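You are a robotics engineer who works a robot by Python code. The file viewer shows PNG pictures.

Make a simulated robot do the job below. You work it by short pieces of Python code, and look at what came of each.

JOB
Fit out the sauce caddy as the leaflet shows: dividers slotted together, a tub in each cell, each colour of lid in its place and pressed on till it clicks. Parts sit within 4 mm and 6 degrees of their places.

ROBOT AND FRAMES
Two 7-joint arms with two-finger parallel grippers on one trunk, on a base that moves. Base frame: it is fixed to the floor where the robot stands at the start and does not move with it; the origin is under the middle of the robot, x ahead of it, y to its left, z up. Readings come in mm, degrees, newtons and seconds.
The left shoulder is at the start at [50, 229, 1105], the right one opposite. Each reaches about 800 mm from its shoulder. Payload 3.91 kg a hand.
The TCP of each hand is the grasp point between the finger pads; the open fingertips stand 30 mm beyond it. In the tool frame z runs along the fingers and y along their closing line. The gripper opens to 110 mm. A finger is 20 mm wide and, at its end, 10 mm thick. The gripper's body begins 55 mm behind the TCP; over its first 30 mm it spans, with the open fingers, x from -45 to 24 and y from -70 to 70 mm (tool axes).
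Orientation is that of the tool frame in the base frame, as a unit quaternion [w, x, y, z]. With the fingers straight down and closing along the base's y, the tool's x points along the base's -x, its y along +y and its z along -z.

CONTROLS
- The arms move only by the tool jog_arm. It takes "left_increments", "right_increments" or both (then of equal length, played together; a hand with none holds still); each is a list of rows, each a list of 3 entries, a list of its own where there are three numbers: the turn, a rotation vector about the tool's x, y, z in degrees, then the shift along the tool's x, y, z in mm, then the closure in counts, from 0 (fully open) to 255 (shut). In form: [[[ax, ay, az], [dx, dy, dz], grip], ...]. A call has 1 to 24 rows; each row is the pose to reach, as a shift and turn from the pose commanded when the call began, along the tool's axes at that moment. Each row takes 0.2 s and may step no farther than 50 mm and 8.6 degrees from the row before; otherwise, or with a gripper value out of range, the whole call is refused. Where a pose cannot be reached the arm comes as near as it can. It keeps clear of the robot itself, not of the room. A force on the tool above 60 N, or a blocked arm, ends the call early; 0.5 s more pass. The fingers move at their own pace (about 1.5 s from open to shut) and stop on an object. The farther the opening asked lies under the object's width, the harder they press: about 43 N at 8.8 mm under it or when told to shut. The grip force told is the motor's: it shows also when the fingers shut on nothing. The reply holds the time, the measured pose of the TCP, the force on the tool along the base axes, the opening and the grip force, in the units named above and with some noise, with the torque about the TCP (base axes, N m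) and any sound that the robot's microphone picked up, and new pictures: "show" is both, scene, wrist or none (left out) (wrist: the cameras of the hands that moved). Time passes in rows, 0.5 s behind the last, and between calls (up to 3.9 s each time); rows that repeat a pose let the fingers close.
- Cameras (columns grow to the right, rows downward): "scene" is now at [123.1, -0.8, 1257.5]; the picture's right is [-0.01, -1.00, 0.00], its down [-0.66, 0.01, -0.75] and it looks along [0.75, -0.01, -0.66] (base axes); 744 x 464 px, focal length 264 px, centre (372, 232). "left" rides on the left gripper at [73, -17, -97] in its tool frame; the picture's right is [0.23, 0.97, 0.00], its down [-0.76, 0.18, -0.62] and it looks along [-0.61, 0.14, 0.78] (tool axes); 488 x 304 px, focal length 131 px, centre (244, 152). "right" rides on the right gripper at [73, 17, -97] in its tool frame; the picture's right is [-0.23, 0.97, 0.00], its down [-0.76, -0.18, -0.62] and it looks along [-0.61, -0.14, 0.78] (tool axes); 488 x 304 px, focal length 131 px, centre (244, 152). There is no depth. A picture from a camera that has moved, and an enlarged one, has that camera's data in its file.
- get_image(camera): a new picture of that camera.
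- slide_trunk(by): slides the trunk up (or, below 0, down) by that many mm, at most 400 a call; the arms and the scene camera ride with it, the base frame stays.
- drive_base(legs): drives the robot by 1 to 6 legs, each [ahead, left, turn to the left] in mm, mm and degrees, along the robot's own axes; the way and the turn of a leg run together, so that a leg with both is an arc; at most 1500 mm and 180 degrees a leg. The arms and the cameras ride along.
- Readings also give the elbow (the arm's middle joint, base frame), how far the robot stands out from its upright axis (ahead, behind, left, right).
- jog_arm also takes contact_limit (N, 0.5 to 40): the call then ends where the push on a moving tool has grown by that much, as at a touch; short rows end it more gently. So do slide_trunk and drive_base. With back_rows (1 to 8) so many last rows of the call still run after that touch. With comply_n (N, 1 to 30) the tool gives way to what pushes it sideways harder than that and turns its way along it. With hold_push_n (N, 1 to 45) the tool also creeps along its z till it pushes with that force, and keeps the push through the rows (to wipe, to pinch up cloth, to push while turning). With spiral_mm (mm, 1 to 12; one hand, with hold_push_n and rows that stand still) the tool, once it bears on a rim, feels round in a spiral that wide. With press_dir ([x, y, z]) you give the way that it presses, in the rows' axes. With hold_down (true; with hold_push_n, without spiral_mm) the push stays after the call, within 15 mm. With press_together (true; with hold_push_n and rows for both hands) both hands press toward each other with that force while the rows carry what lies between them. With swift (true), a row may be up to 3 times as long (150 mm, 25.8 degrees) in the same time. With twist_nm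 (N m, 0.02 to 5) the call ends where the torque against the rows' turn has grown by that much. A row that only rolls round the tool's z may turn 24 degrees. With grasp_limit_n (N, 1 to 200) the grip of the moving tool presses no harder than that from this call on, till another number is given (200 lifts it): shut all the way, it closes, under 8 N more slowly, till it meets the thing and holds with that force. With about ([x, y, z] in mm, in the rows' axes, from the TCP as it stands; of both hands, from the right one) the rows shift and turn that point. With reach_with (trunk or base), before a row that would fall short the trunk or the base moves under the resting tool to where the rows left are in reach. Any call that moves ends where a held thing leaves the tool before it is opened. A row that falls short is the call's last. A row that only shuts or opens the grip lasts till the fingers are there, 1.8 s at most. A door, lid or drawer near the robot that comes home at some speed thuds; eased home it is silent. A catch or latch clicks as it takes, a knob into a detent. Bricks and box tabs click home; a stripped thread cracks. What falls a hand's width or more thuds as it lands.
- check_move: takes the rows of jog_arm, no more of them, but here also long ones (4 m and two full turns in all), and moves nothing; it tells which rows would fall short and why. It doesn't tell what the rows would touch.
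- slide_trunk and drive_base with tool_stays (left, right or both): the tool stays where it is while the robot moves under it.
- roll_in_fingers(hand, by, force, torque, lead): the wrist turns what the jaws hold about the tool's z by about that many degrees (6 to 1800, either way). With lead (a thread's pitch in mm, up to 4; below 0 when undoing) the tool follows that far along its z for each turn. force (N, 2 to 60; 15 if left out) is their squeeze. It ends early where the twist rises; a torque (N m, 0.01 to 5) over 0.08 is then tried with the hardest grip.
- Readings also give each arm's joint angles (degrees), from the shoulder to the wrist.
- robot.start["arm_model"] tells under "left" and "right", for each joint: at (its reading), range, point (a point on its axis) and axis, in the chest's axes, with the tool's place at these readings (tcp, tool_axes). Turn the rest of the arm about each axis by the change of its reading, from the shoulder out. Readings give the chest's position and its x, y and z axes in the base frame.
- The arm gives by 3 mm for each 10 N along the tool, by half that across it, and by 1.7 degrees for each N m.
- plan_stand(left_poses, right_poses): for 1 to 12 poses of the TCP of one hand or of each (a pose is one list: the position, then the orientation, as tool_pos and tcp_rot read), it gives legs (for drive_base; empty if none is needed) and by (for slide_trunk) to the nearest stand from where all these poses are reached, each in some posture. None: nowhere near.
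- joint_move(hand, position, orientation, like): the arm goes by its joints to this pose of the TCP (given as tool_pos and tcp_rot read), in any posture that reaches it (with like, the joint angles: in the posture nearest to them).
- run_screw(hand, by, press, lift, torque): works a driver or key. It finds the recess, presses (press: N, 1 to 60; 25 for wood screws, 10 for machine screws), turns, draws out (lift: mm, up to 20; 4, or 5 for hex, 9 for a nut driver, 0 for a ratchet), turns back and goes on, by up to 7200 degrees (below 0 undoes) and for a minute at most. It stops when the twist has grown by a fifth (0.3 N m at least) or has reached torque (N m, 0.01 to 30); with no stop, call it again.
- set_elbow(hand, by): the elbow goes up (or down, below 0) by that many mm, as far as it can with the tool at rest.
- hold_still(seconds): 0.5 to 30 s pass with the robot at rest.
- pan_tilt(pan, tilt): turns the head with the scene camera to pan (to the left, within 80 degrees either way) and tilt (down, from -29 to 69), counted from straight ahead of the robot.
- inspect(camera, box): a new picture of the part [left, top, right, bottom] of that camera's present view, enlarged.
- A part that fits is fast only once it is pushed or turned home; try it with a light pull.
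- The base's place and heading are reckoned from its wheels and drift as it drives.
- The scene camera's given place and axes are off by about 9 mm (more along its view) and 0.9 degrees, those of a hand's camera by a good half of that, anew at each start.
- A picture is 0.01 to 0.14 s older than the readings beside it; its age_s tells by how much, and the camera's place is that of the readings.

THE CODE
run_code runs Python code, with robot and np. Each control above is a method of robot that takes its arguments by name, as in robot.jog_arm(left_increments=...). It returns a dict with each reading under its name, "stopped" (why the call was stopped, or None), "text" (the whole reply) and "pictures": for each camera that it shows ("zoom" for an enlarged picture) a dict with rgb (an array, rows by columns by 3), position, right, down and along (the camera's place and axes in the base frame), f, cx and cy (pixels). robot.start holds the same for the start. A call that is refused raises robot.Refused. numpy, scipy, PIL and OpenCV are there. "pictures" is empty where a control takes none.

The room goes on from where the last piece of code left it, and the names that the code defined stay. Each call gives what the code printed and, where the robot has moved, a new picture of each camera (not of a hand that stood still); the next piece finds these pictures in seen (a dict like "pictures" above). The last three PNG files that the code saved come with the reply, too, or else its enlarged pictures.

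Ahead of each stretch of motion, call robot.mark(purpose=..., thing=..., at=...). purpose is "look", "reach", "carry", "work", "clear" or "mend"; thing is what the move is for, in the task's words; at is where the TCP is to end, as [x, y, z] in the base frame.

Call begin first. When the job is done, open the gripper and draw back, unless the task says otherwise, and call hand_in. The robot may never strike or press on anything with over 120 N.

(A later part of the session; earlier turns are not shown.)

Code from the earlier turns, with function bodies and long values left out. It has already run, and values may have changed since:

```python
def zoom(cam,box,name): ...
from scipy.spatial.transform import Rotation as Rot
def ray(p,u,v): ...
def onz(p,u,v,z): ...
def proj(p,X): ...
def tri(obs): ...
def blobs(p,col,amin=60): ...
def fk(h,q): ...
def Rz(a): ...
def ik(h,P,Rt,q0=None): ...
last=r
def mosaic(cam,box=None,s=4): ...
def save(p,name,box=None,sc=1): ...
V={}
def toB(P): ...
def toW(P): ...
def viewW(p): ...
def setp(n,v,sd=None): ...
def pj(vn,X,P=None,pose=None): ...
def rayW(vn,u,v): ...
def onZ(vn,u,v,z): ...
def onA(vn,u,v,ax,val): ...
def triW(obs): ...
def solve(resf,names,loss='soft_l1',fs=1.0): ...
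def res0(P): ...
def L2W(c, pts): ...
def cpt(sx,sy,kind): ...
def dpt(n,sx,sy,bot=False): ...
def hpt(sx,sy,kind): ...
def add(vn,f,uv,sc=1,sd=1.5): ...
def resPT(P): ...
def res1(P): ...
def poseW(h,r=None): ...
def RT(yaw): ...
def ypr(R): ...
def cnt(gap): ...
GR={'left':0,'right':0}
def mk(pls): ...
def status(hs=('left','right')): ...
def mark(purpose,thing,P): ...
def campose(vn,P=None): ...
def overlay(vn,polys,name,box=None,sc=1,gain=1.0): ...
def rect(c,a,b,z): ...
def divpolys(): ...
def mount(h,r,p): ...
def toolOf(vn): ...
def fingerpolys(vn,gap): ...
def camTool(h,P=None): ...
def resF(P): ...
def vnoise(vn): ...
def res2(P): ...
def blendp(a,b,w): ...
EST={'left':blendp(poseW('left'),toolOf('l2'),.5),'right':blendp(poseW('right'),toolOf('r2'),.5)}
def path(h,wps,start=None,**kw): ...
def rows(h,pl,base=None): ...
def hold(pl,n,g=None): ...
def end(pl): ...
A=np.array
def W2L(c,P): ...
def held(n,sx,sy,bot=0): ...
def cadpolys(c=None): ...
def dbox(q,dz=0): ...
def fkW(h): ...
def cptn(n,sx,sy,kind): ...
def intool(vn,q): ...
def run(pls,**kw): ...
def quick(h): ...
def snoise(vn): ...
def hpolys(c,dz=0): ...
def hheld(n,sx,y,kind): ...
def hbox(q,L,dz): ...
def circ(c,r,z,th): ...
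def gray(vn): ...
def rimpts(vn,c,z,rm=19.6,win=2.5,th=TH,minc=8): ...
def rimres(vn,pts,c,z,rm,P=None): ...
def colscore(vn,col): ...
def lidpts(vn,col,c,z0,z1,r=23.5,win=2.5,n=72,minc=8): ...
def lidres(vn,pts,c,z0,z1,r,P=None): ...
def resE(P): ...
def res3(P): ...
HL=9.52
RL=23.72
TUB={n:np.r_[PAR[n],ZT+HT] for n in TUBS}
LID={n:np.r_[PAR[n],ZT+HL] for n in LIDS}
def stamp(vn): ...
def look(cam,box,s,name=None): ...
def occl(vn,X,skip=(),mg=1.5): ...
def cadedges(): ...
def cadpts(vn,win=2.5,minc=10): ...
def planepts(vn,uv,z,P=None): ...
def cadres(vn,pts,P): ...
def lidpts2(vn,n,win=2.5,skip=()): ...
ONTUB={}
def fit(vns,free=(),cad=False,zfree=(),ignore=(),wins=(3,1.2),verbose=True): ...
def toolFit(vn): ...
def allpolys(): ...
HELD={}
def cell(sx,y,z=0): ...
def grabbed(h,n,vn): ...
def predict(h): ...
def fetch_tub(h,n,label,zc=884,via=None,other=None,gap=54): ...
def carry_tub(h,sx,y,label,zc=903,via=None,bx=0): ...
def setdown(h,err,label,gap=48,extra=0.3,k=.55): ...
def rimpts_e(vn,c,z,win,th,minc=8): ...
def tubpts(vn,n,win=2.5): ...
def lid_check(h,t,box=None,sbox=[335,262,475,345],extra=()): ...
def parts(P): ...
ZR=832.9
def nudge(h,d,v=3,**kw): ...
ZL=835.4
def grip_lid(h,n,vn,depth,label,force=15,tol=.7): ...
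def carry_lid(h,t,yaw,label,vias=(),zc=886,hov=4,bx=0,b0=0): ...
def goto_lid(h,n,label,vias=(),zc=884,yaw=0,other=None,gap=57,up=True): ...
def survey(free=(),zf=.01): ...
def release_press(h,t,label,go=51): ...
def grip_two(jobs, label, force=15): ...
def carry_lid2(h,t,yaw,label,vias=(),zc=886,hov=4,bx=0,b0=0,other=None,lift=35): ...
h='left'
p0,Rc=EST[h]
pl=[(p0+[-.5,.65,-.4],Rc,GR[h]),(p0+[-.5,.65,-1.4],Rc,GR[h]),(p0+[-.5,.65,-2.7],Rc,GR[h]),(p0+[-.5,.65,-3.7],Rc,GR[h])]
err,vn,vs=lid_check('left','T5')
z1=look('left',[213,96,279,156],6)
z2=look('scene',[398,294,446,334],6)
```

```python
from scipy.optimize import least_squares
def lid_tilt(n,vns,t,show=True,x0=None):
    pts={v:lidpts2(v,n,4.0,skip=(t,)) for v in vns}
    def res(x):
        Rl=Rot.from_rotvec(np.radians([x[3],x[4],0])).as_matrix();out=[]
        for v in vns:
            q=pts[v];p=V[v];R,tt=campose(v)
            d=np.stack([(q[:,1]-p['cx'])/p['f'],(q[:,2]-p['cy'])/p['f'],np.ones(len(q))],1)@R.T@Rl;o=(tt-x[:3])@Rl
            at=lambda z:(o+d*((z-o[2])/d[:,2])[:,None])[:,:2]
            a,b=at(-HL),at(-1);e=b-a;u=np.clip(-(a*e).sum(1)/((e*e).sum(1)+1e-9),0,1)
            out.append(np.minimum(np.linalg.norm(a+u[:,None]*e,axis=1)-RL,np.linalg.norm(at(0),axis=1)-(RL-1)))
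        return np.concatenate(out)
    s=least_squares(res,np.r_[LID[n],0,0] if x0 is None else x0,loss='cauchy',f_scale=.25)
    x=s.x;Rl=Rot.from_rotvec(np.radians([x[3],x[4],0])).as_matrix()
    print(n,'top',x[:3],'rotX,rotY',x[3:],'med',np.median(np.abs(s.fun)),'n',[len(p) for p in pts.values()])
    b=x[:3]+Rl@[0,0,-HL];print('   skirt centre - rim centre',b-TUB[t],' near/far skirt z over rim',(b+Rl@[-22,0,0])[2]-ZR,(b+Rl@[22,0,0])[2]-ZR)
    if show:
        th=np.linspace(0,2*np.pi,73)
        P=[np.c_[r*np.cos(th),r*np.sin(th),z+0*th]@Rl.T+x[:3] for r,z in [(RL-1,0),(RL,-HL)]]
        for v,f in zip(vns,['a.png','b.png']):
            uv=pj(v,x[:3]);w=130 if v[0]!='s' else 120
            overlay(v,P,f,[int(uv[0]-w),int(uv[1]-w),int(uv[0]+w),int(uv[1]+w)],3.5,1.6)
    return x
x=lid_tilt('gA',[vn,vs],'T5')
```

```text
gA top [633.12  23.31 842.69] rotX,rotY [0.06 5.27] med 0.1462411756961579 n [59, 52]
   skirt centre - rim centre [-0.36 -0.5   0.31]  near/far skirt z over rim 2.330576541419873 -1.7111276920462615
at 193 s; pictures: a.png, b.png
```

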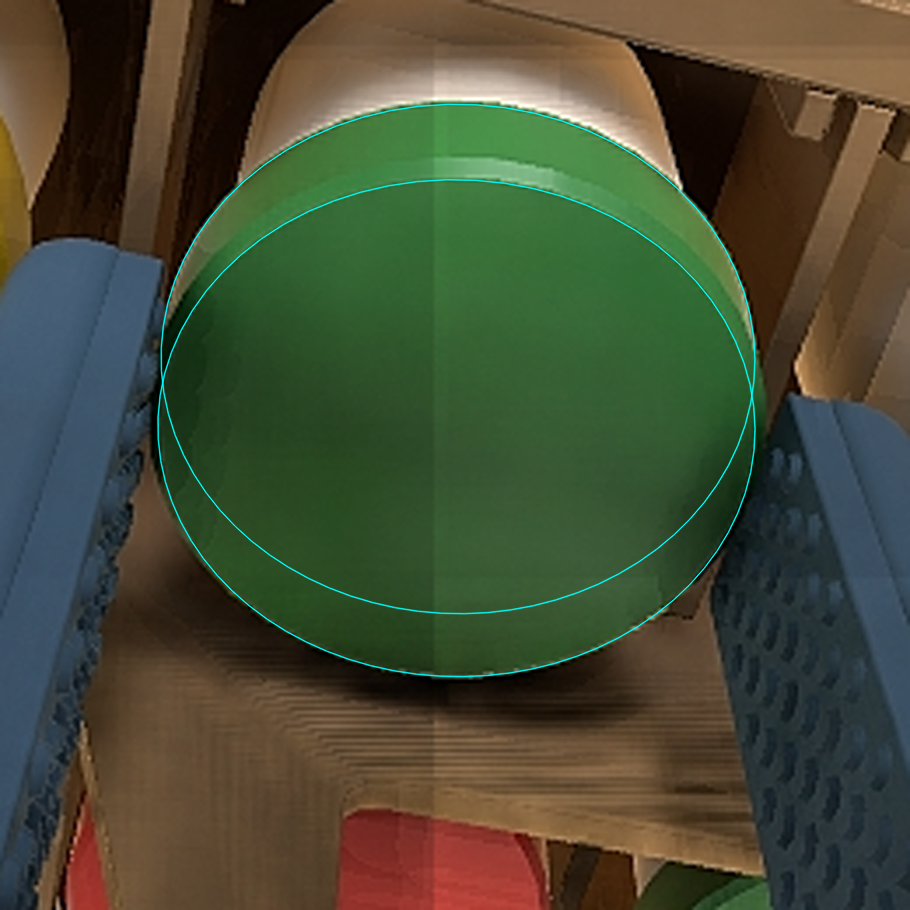

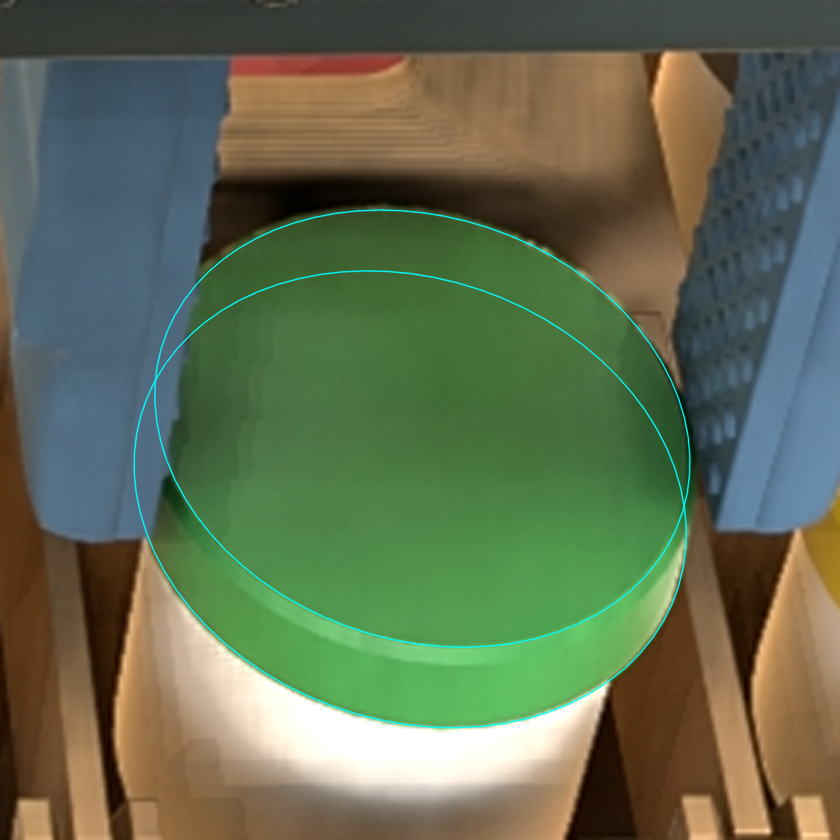

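```python
h='left'
p0,Rc=EST[h];print(p0)
pl=[(p0+[-.15,.45,-.6],Rc,GR[h]),(p0+[-.15,.45,-1.8],Rc,GR[h]),(p0+[-.15,.45,-3.0],Rc,GR[h])]
run({h:pl},contact_limit=3)
err,vn,vs=lid_check('left','T5')
x=lid_tilt('gA',[vn,vs],'T5',show=False)
```

```text
[634.33  24.22 871.3 ]
left W [633.5   24.88 867.4 ] yaw/tilt [ 0.13 -0.22 -0.13] gap 46.2 gf 12.2 F [ 0.63 -0.7  -0.1 ] T [-0.    0.01  0.03]
   {'stopped': None, 't': 193.6, "left joints allow a turn about the tool's z of": [80.0, -270.0], 'chest position': [269.2, 78.9, 1103.1]}
   target [634.18  24.67 868.3 ] meas-tg [-0.68  0.22 -0.9 ] fk-tg [-0.23 -0.86 -2.53] fk ypr [ 0.15 -0.27 -0.08]
   l231/cad:191(0.29) l231/T3:72(0.10) l231/T4:41(0.10) l231/gA:59(0.25) l231/yL:22(0.08) l231/yR:51(0.39) l231/kR:15(0.35) s232/cad:228(0.15) s232/T3:72(0.01) s232/T4:45(0.08) s232/gA:34(0.16) s232/gB:18(0.19) s232/yL:55(0.18)
   view l231 [ 0.05 -0.    0.05  1.   -0.72 -0.23]
   view s232 [-0.06  0.   -0.01  0.13 -0.17  0.92]
   gA [632.9   24.85 838.13] sd [0.25 0.13 0.35] in caddy [-29.41 -27.33 838.13]
   ERR (z = skirt over rim) [ 0.29  1.03 -4.29] in tool [ 0.48  0.12 29.36] tool [633.48  24.76 867.48] [ 0.08 -0.18 -0.06]
gA top [633.15  24.76 839.63] rotX,rotY [0.04 5.2 ] med 0.162467884261158 n [61, 54]
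   skirt centre - rim centre [-0.33  0.95 -2.75]  near/far skirt z over rim -0.7505296063470723 -4.741916966417875
at 194 s; pictures: scene, left, a.png, b.png
```

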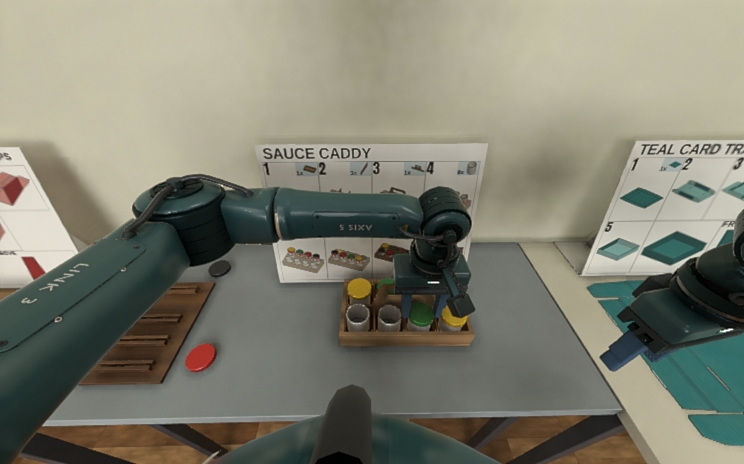

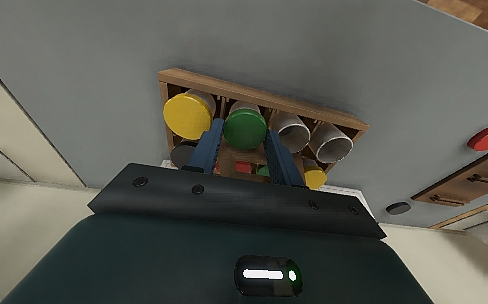

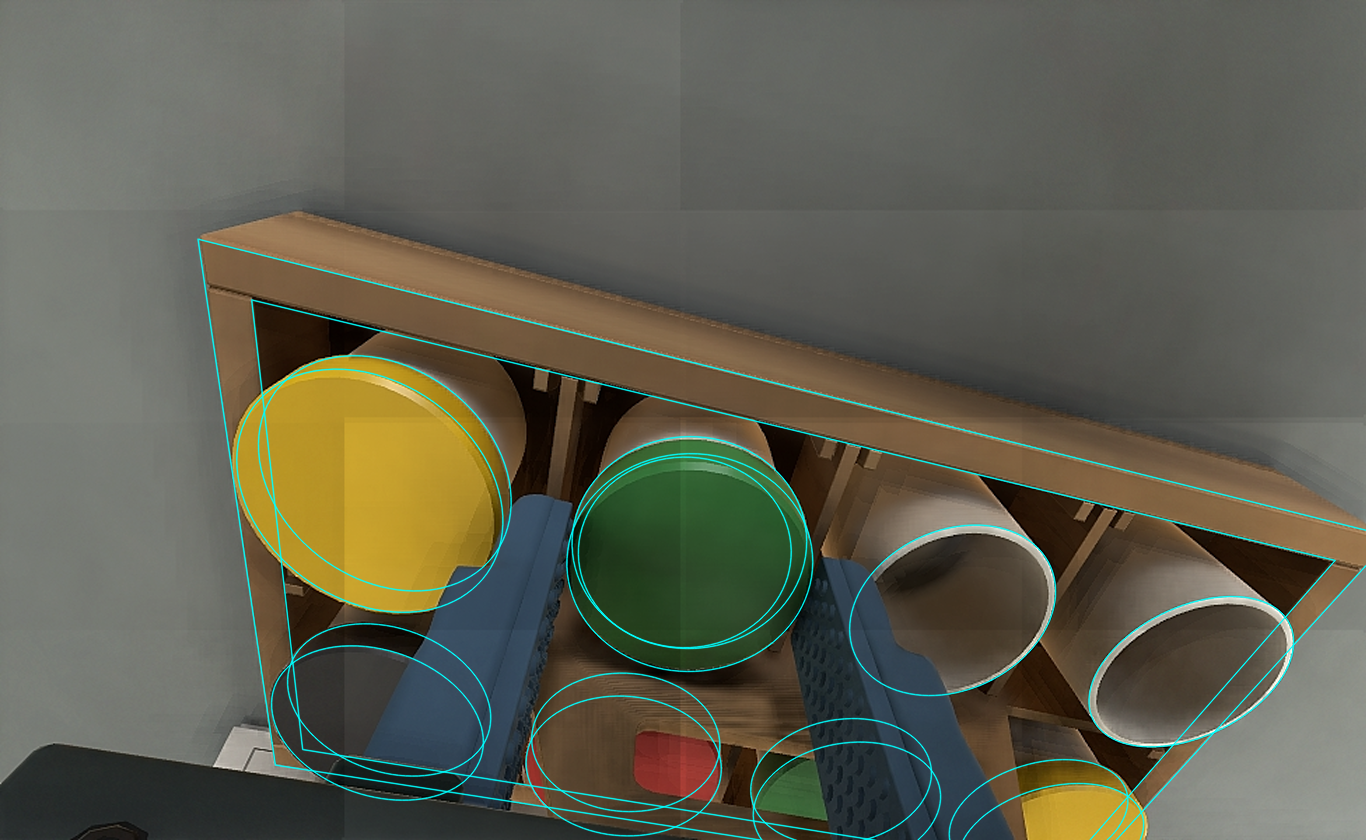

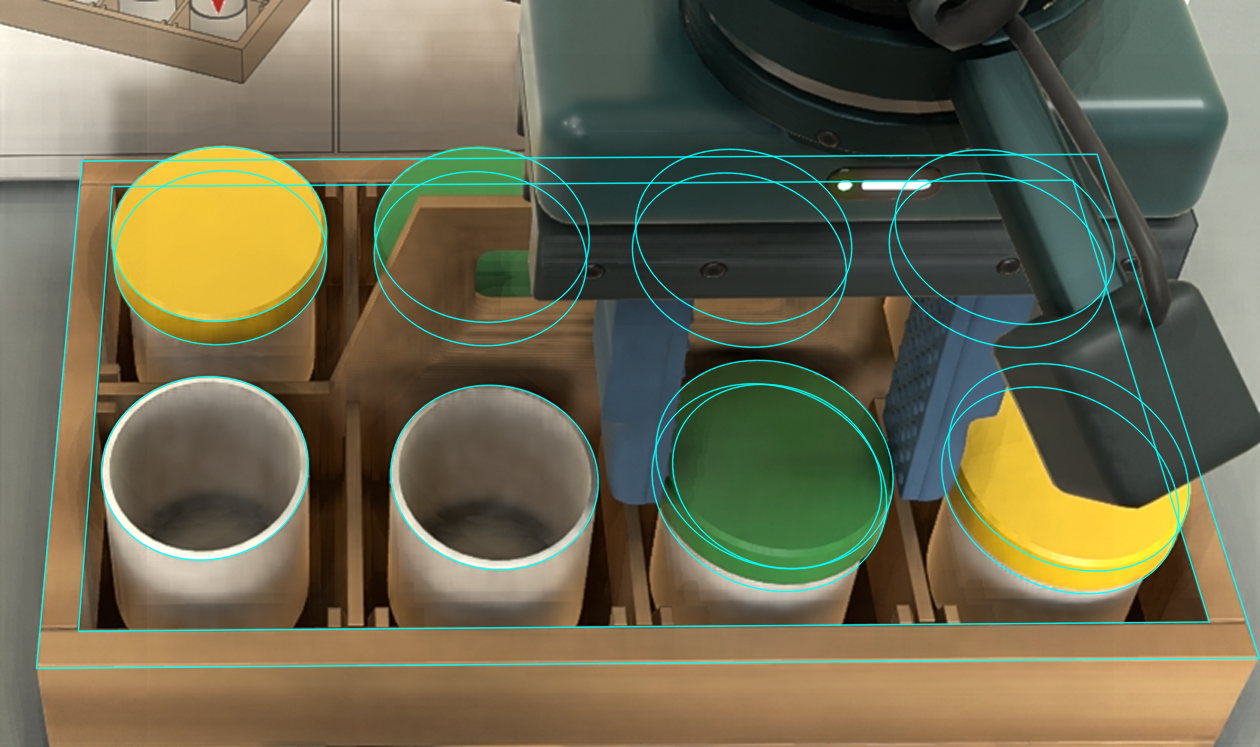

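```python
h='left'
p0,Rc=EST[h];n,o=HELD.pop(h)
mark('work','green lid on near tub, second from right',p0)
run({h:[(p0,Rc,cnt(50)),(p0+[-.3,-.2,3],Rc,cnt(50)),(p0+[-.6,-.4,6],Rc,cnt(50)),(p0+[-.6,-.4,6],Rc,cnt(16))]})
LID['gA']=np.r_[TUB['T5'][:2]+[0,.5],ZL]
vn=look(h,[122,30,366,180],4);vs=look('scene',[335,262,475,345],6)
fit([vn,vs],free=['gA'],zfree={'gA':1.5},ignore=['T5'],wins=(3,1.2));print(toolFit(vn)[0])
x=lid_tilt('gA',[vn,vs],'T5')
```

```text
left W [632.18  24.35 873.8 ] yaw/tilt [ 0.13 -0.22 -0.13] gap 17.9 gf 0.0 F [ 1.22  0.01 -0.7 ] T [-0.01 -0.01  0.01]
   {'stopped': None, 't': 196.8, "left joints allow a turn about the tool's z of": [80.0, -270.0], 'chest position': [269.2, 78.9, 1103.1]}
   target [633.34  24.34 873.98] meas-tg [-1.17  0.   -0.18] fk-tg [-1.63 -1.11 -1.69] fk ypr [ 0.02 -0.22 -0.13]
   l233/cad:198(0.30) l233/T3:72(0.11) l233/T4:51(0.10) l233/gA:45(0.11) l233/yL:26(0.13) l233/yR:68(0.43) l233/kR:30(0.24) s234/cad:231(0.22) s234/T3:72(0.09) s234/T4:58(0.06) s234/gA:42(0.08) s234/gB:20(0.23) s234/yL:60(0.18)
   view l233 [ 0.01 -0.02  0.07 -0.07  0.1   0.49]
   view s234 [-0.07  0.02  0.07  0.18 -0.29  0.66]
   gA [632.25  24.66 837.96] sd [0.22 0.13 0.41] in caddy [-30.06 -27.52 837.96]
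[631.67  24.68 874.16]
gA top [632.04  24.76 838.45] rotX,rotY [-1.52  0.71] med 0.08427060896364225 n [45, 44]
   skirt centre - rim centre [-0.69  0.69 -3.96]  near/far skirt z over rim -3.693809842243013 -4.235893929313875
at 197 s; pictures: scene, left, a.png, b.png
```

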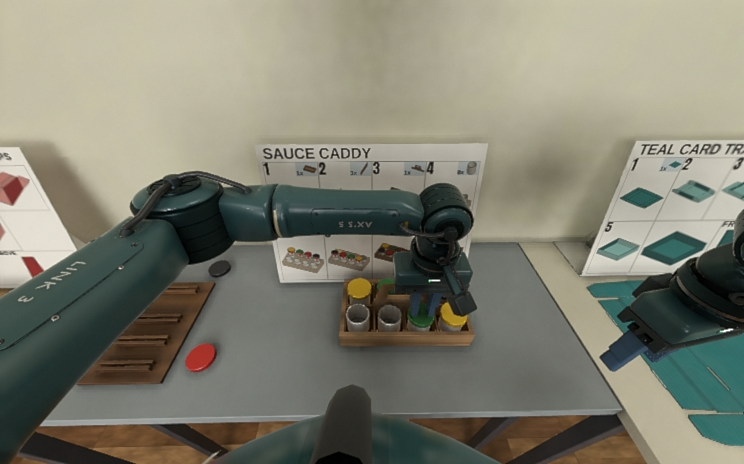

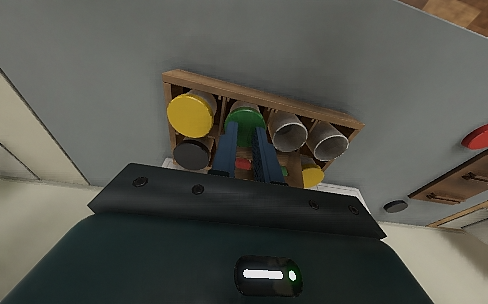

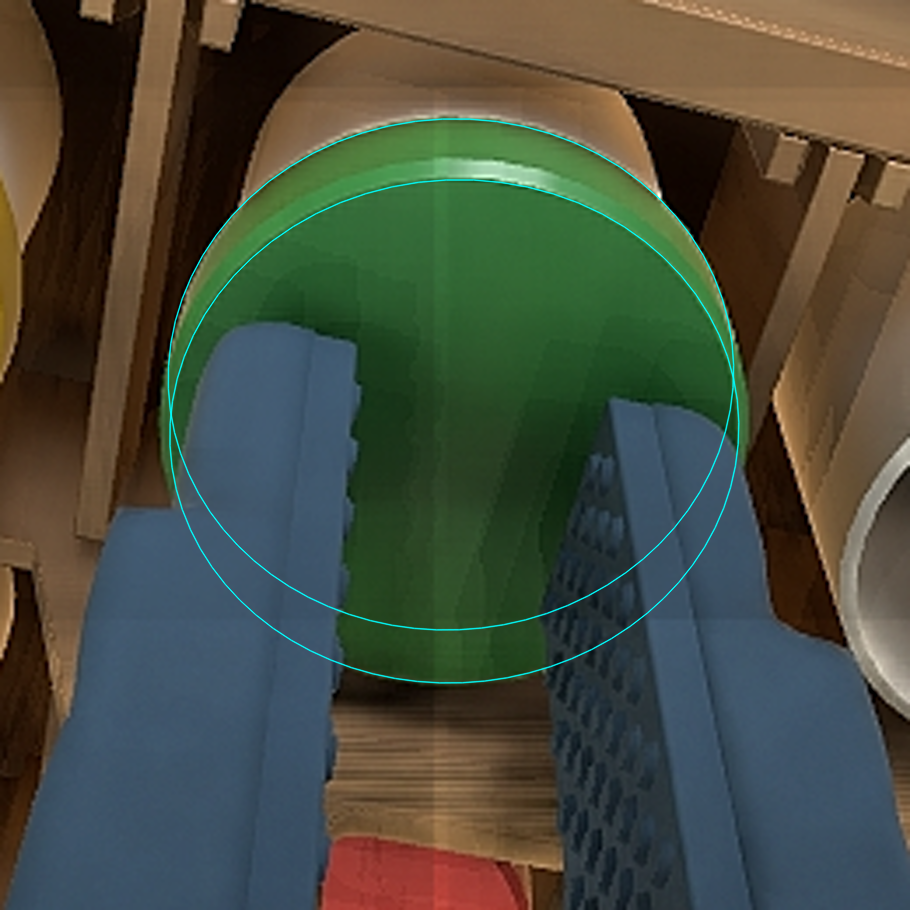

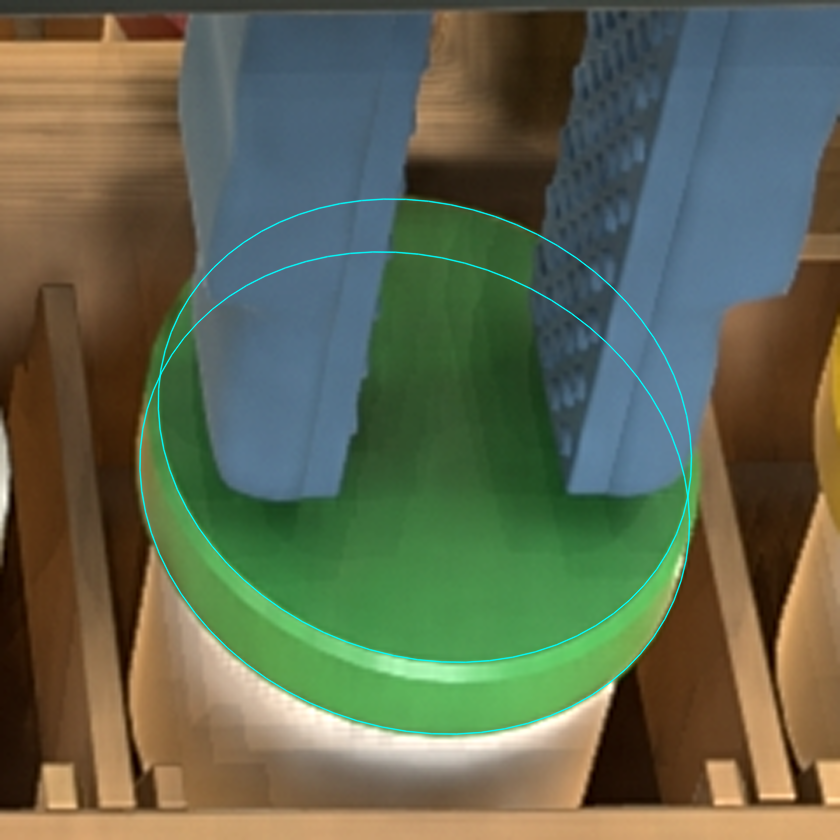

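```python
h='left'
mark('work','green lid on near tub, second from right',EST[h][0]+[0,0,-7])
nudge(h,[0.3,0,-11],v=2.2,contact_limit=8)
print('heard',last.get('heard'))
ONTUB['gA']='T5';LID['gA'][2]=ZL
vn=look(h,[122,30,366,180],4);vs=look('scene',[335,262,475,345],6)
fit([vn,vs],free=['gA'],zfree={'gA':1.5},wins=(3,1.2));print(toolFit(vn)[0])
x=lid_tilt('gA',[vn,vs],'T5')
```

```text
left W [633.64  24.1  866.9 ] yaw/tilt [ 0.13 -0.1  -0.12] gap 16.0 gf 0.3 F [0.06 0.82 1.6 ] T [ 0.05 -0.03 -0.02]
   {'stopped': "stopped in row 6 (left hand): the force on the tool changed by as much as was asked; the commanded pose now lies on the row's line, as far along as the tool got", 't': 198.8, "left joints allow a turn about the tool's z of": [80.0, -270.0], 'chest position': [269.2, 78.9, 1103.1], 'heard': 'snap', 'stopped in row 6 (left hand)': "the force on the tool changed by as much as was asked; the commanded pose now lies on the row's line, as far along as the tool got"}
   target [633.24  24.34 862.92] meas-tg [ 0.41 -0.25  3.98] fk-tg [ 0.3  -1.43  3.04] fk ypr [ 0.14 -0.06  0.  ]
heard snap
   l235/cad:192(0.30) l235/T3:72(0.07) l235/T4:53(0.09) l235/gA:44(0.10) l235/yL:24(0.13) l235/yR:70(0.42) l235/kR:29(0.29) s236/cad:229(0.23) s236/T3:72(0.02) s236/T4:58(0.10) s236/gA:43(0.08) s236/gB:20(0.24) s236/yL:58(0.20)
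   view l235 [ 0.02 -0.06 -0.   -0.34 -0.24  2.08]
   view s236 [-0.08  0.02  0.07  0.14 -0.33  0.56]
   gA [632.15  23.35 836.74] sd [0.21 0.12 0.4 ] in caddy [-30.16 -28.83 836.74]
[632.72  23.75 867.72]
gA top [632.06  23.42 836.99] rotX,rotY [-1.04  0.73] med 0.08172788681095611 n [44, 45]
   skirt centre - rim centre [-0.67 -0.57 -5.43]  near/far skirt z over rim -5.148979708502111 -5.712536594651965
at 199 s; pictures: scene, left, a.png, b.png
```

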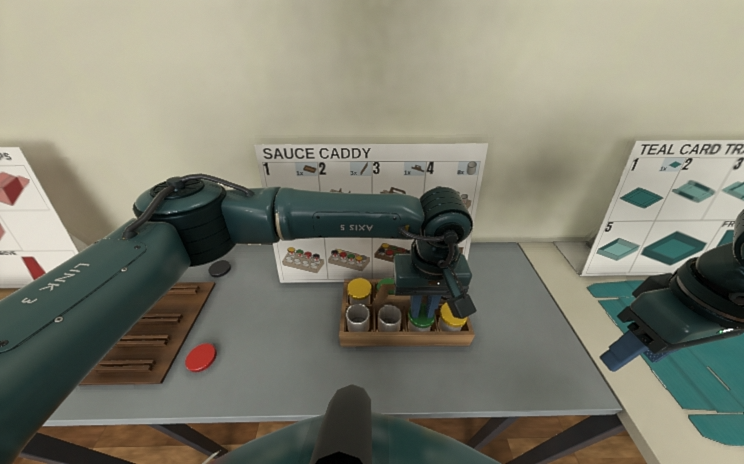

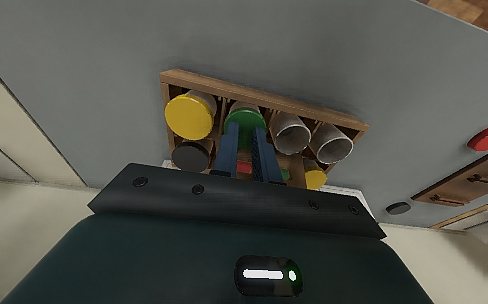

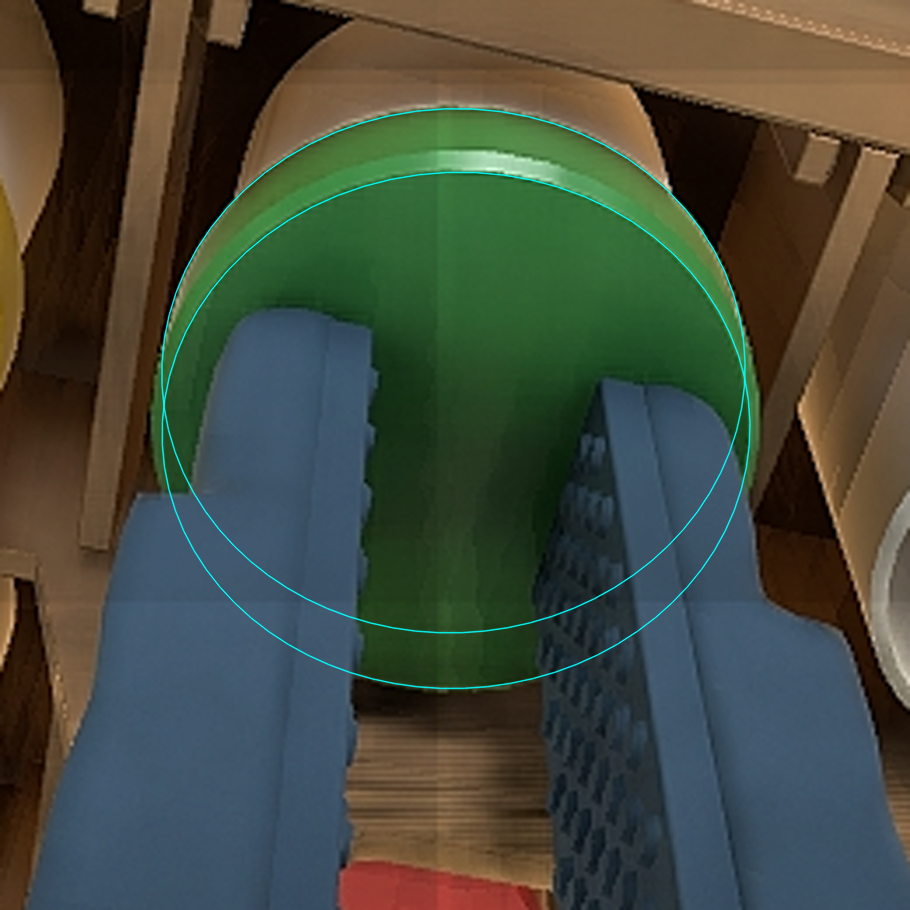

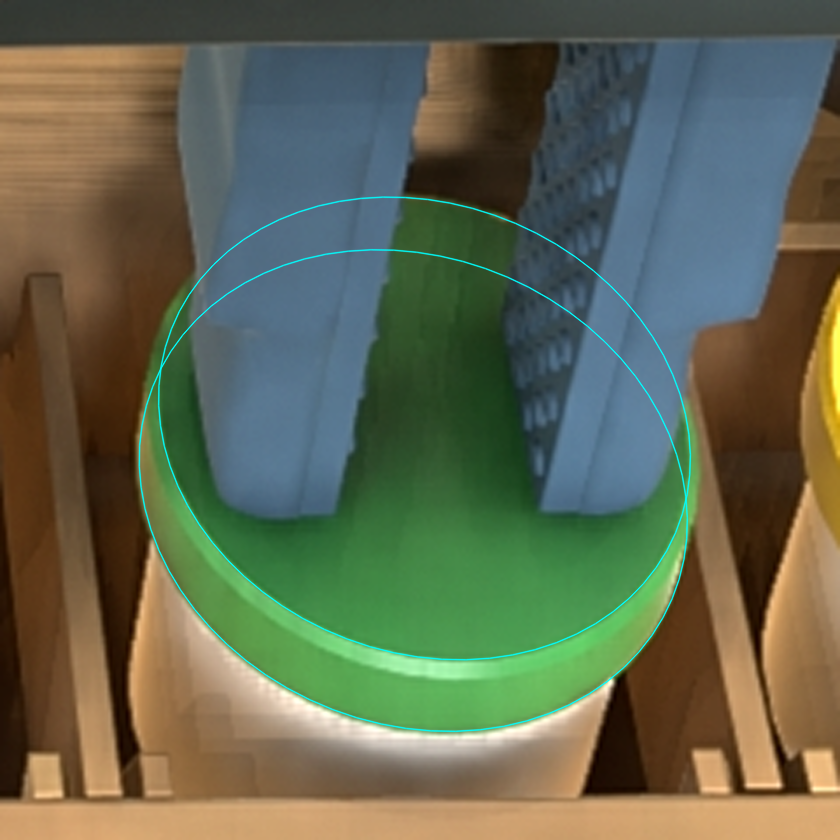

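```python
h='left'
LID['gA'][2]=ZL
vnL=goto_lid('left','rA','red lid',vias=[(612,170,888,0)],zc=886,gap=55)
fit([vnL],free=['rA'],wins=(3,1.2));P,R=toolFit(vnL);print(R.T@(LID['rA']-P),P)
overlay(vnL,allpolys(),'a.png',None,1.5,1.3)
vs=survey(free=['gA','yR'])
```

```text
rows 17
left W [581.77 421.93 824.8 ] yaw/tilt [ 0.02 -0.01  0.11] gap 55.0 gf 0.1 F [0.36 0.27 1.1 ] T [-0.03  0.04 -0.04]
   {'stopped': None, 't': 202.4, "left joints allow a turn about the tool's z of": [40.0, -290.0], 'chest position': [269.2, 78.9, 1103.1]}
   target [581.44 419.92 826.  ] meas-tg [ 0.33  2.02 -1.2 ] fk-tg [ 0.42 -0.01 -1.83] fk ypr [ 0.04 -0.05  0.11]
   lid in tool [-0.04 -0.86 36.8 ]
   l237/rA:72(0.04)
   view l237 [-0.01 -0.   -0.   -0.    0.35 -0.44]
   rA [581.47 420.18 789.45] sd [0.65 0.64 0.01] in caddy [-81.87 367.87 789.45]
[-0.05 -0.85 36.81] [581.4  420.94 826.26]
   s238/cad:286(0.10) s238/T3:72(0.01) s238/T4:72(0.05) s238/rB:23(0.08) s238/gA:70(0.09) s238/gB:31(0.18) s238/yL:55(0.18) s238/yR:55(0.10) s238/kR:59(0.06)
   view s238 [-0.16  0.   -0.02  0.12 -1.03  1.  ]
   gA [633.2  23.1 835.4] sd [0.11 0.13 0.01] in caddy [-29.11 -29.08 835.4 ]
   yR [634.08 -36.01 835.4 ] sd [0.15 0.14 0.01] in caddy [-28.08 -88.18 835.4 ]
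at 202 s; pictures: scene, left, a.png, b.png
```

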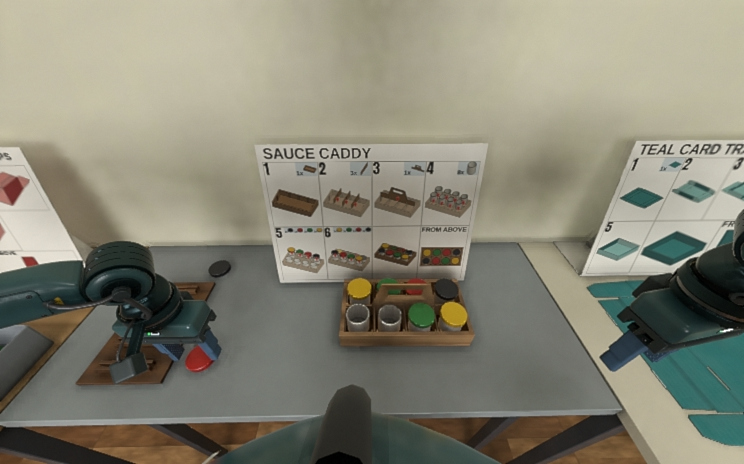

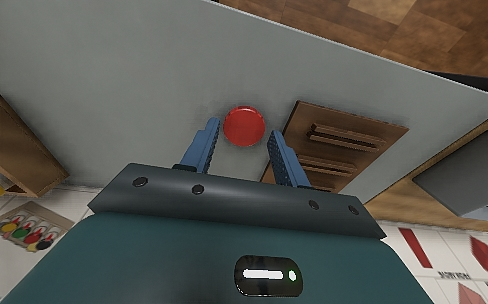

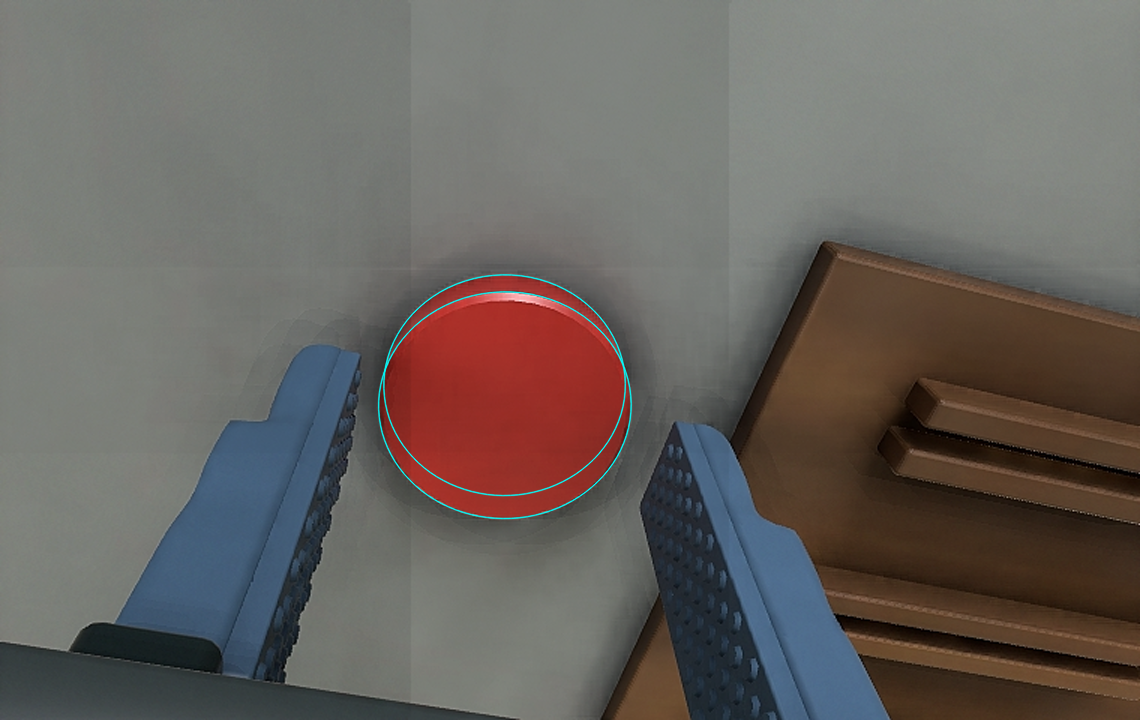

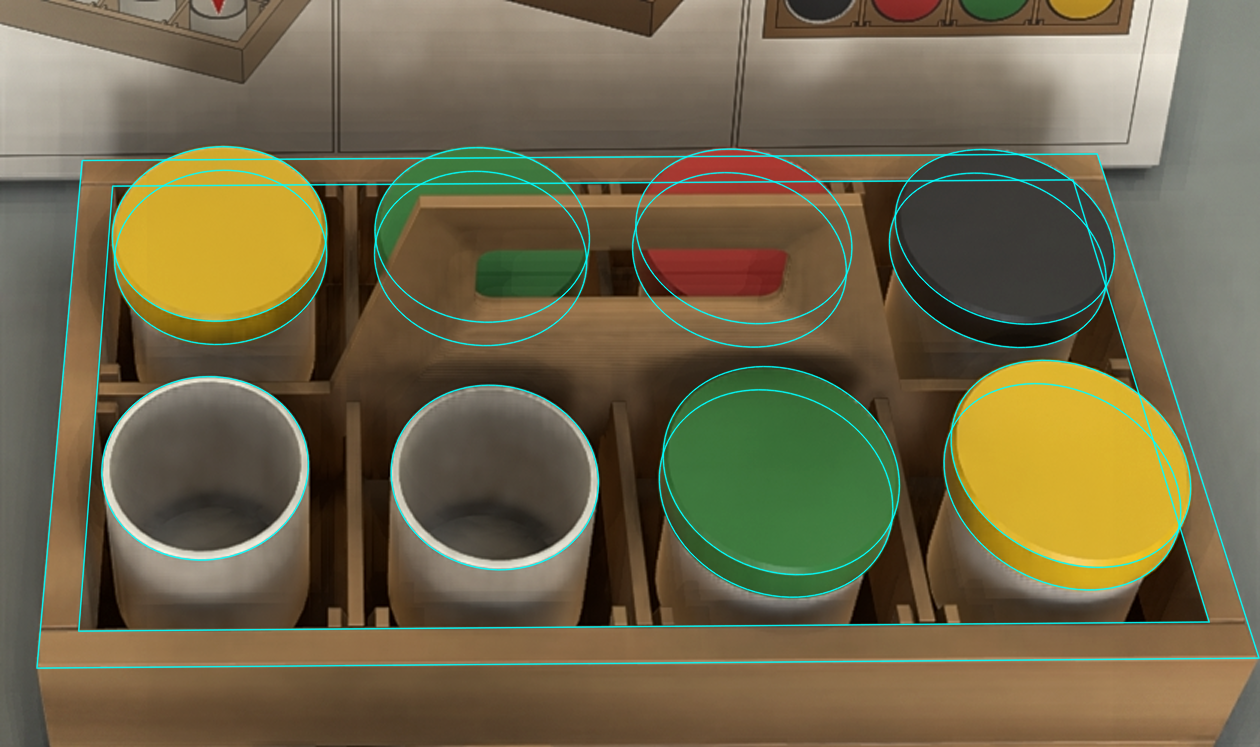

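```python
pp=planepts(vnL,A([[822,243],[733,435],[603,718]])/1.5,779.9);print(pp)
pp2=planepts(vnL,A([[835,252],[750,440]])/1.5,788);print(pp2)
assert pp[:,1].min()>462
v2=grip_lid('left','rA',vnL,2.3,'red lid',tol=.6)
```

```text
[[540.59 467.61 779.9 ]
 [579.71 467.76 779.9 ]
 [670.12 468.43 779.9 ]]
[[539.81 466.68 788.  ]
 [576.13 467.7  788.  ]]
left W [581.22 419.3  819.1 ] yaw/tilt [ 0.02 -0.01  0.11] gap 55.0 gf 0.1 F [-0.03 -0.41  0.  ] T [-0.    0.01  0.  ]
   {'stopped': None, 't': 203.3, "left joints allow a turn about the tool's z of": [40.0, -290.0], 'chest position': [269.5, 80.6, 1107.3]}
   target [581.6  420.17 816.74] meas-tg [-0.38 -0.87  2.36] fk-tg [-0.33  0.1   2.54] fk ypr [ 0.12 -0.01  0.11]
   lid in tool [-0.75  0.82 29.74]
left W [580.42 420.38 816.1 ] yaw/tilt [ 0.02 -0.01  0.11] gap 55.0 gf 0.1 F [-0.39 -0.07 -0.6 ] T [-0.01 -0.01  0.02]
   {'stopped': None, 't': 204.1, "left joints allow a turn about the tool's z of": [40.0, -290.0], 'chest position': [269.5, 80.6, 1107.3]}
   target [581.95 420.37 815.53] meas-tg [-1.53  0.01  0.57] fk-tg [-0.67  1.25  1.18] fk ypr [-0.    0.05  0.14]
   lid in tool [-1.02 -0.45 27.68]
left W [582.27 421.41 815.7 ] yaw/tilt [ 0.02 -0.01  0.11] gap 46.1 gf 12.5 F [-0.37 -0.78  1.  ] T [-0.   -0.05  0.02]
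   {'stopped': None, 't': 205.2, "left joints allow a turn about the tool's z of": [40.0, -290.0], 'chest position': [269.5, 80.6, 1107.3]}
   target [581.42 420.37 815.73] meas-tg [ 0.85  1.04 -0.03] fk-tg [0.27 1.55 0.66] fk ypr [ 0.02 -0.08  0.19]
   l241/rA:58(0.03)
   view l241 [-0.   -0.   -0.   -0.02  0.09 -0.13]
   rA [581.69 421.47 789.45] sd [0.65 0.64 0.01] in caddy [-81.66 369.15 789.45]
   held rA in tool [ 0.1  -0.05 27.04]
at 205 s; pictures: scene, left, a.png
```

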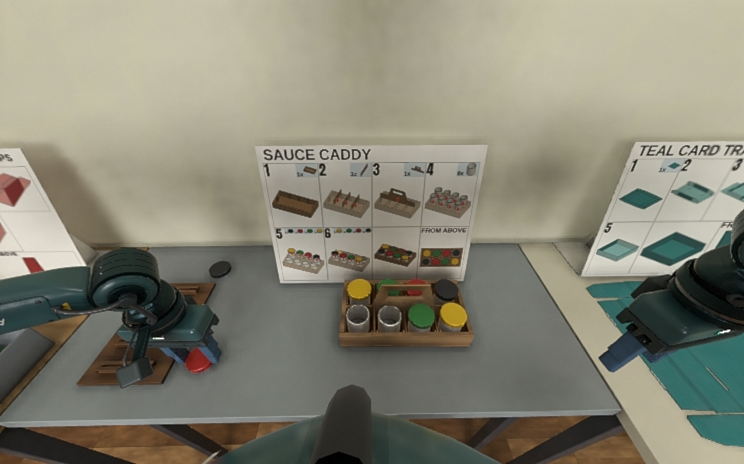

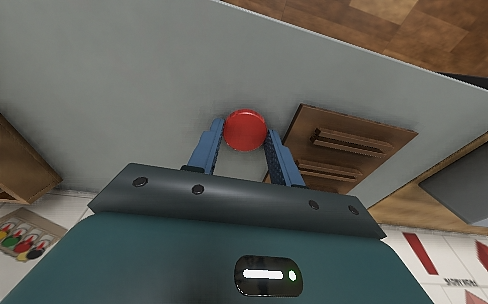

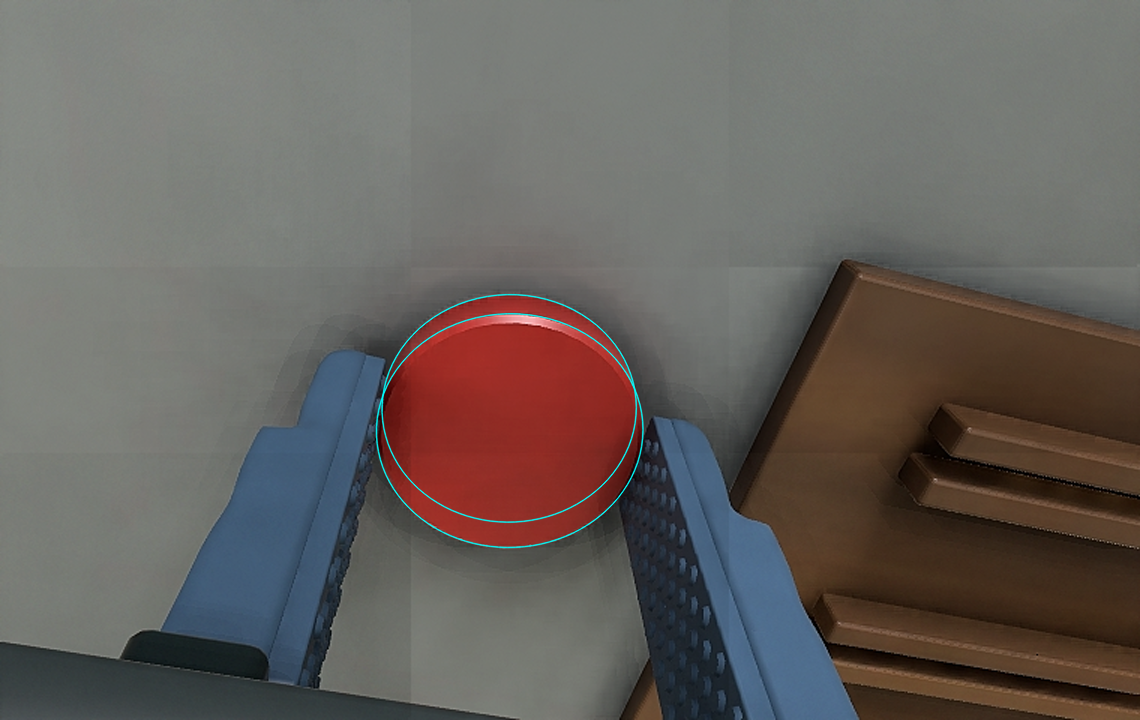

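```python
carry_lid2('left','T4',0,'red lid on near tub, second from left',vias=[(618,235,884,0)],zc=884,hov=4.0,bx=-5,b0=-0.3)
err,vn,vs=lid_check('left','T4')
```

```text
rows 15
every row is in reach
left W [633.52  81.24 874.1 ] yaw/tilt [ 0.02 -0.01  0.11] gap 46.1 gf 12.5 F [-0.11 -0.53  0.2 ] T [ 0.02 -0.01 -0.02]
   {'stopped': None, 't': 208.7, "left joints allow a turn about the tool's z of": [80.0, -270.0], 'chest position': [269.3, 79.8, 1100.5]}
   target [632.81  81.2  873.46] meas-tg [0.71 0.04 0.64] fk-tg [ 0.28 -0.45 -0.51] fk ypr [-0.04 -0.    0.15]
   l242/cad:144(0.31) l242/T3:41(0.03) l242/rA:56(0.20) l242/gA:55(0.27) l242/yR:45(0.25) l242/kR:30(0.07) s243/cad:264(0.11) s243/T3:62(0.09) s243/rA:36(0.05) s243/gA:22(0.08) s243/yL:28(0.03) s243/yR:53(0.09) s243/kR:49(0.08)
   view l242 [ 0.02  0.08 -0.06  0.19  0.52 -0.22]
   view s243 [-0.06 -0.   -0.    0.16 -0.17  0.72]
   rA [632.83  80.72 847.08] sd [0.21 0.14 0.35] in caddy [-29.62  28.54 847.08]
   ERR (z = skirt over rim) [-0.17 -0.43  4.66] in tool [-0.01 -0.15 26.84] tool [632.81  80.77 873.91] [0.17 0.04 0.23]
at 209 s; pictures: scene, left, a.png, b.png
```

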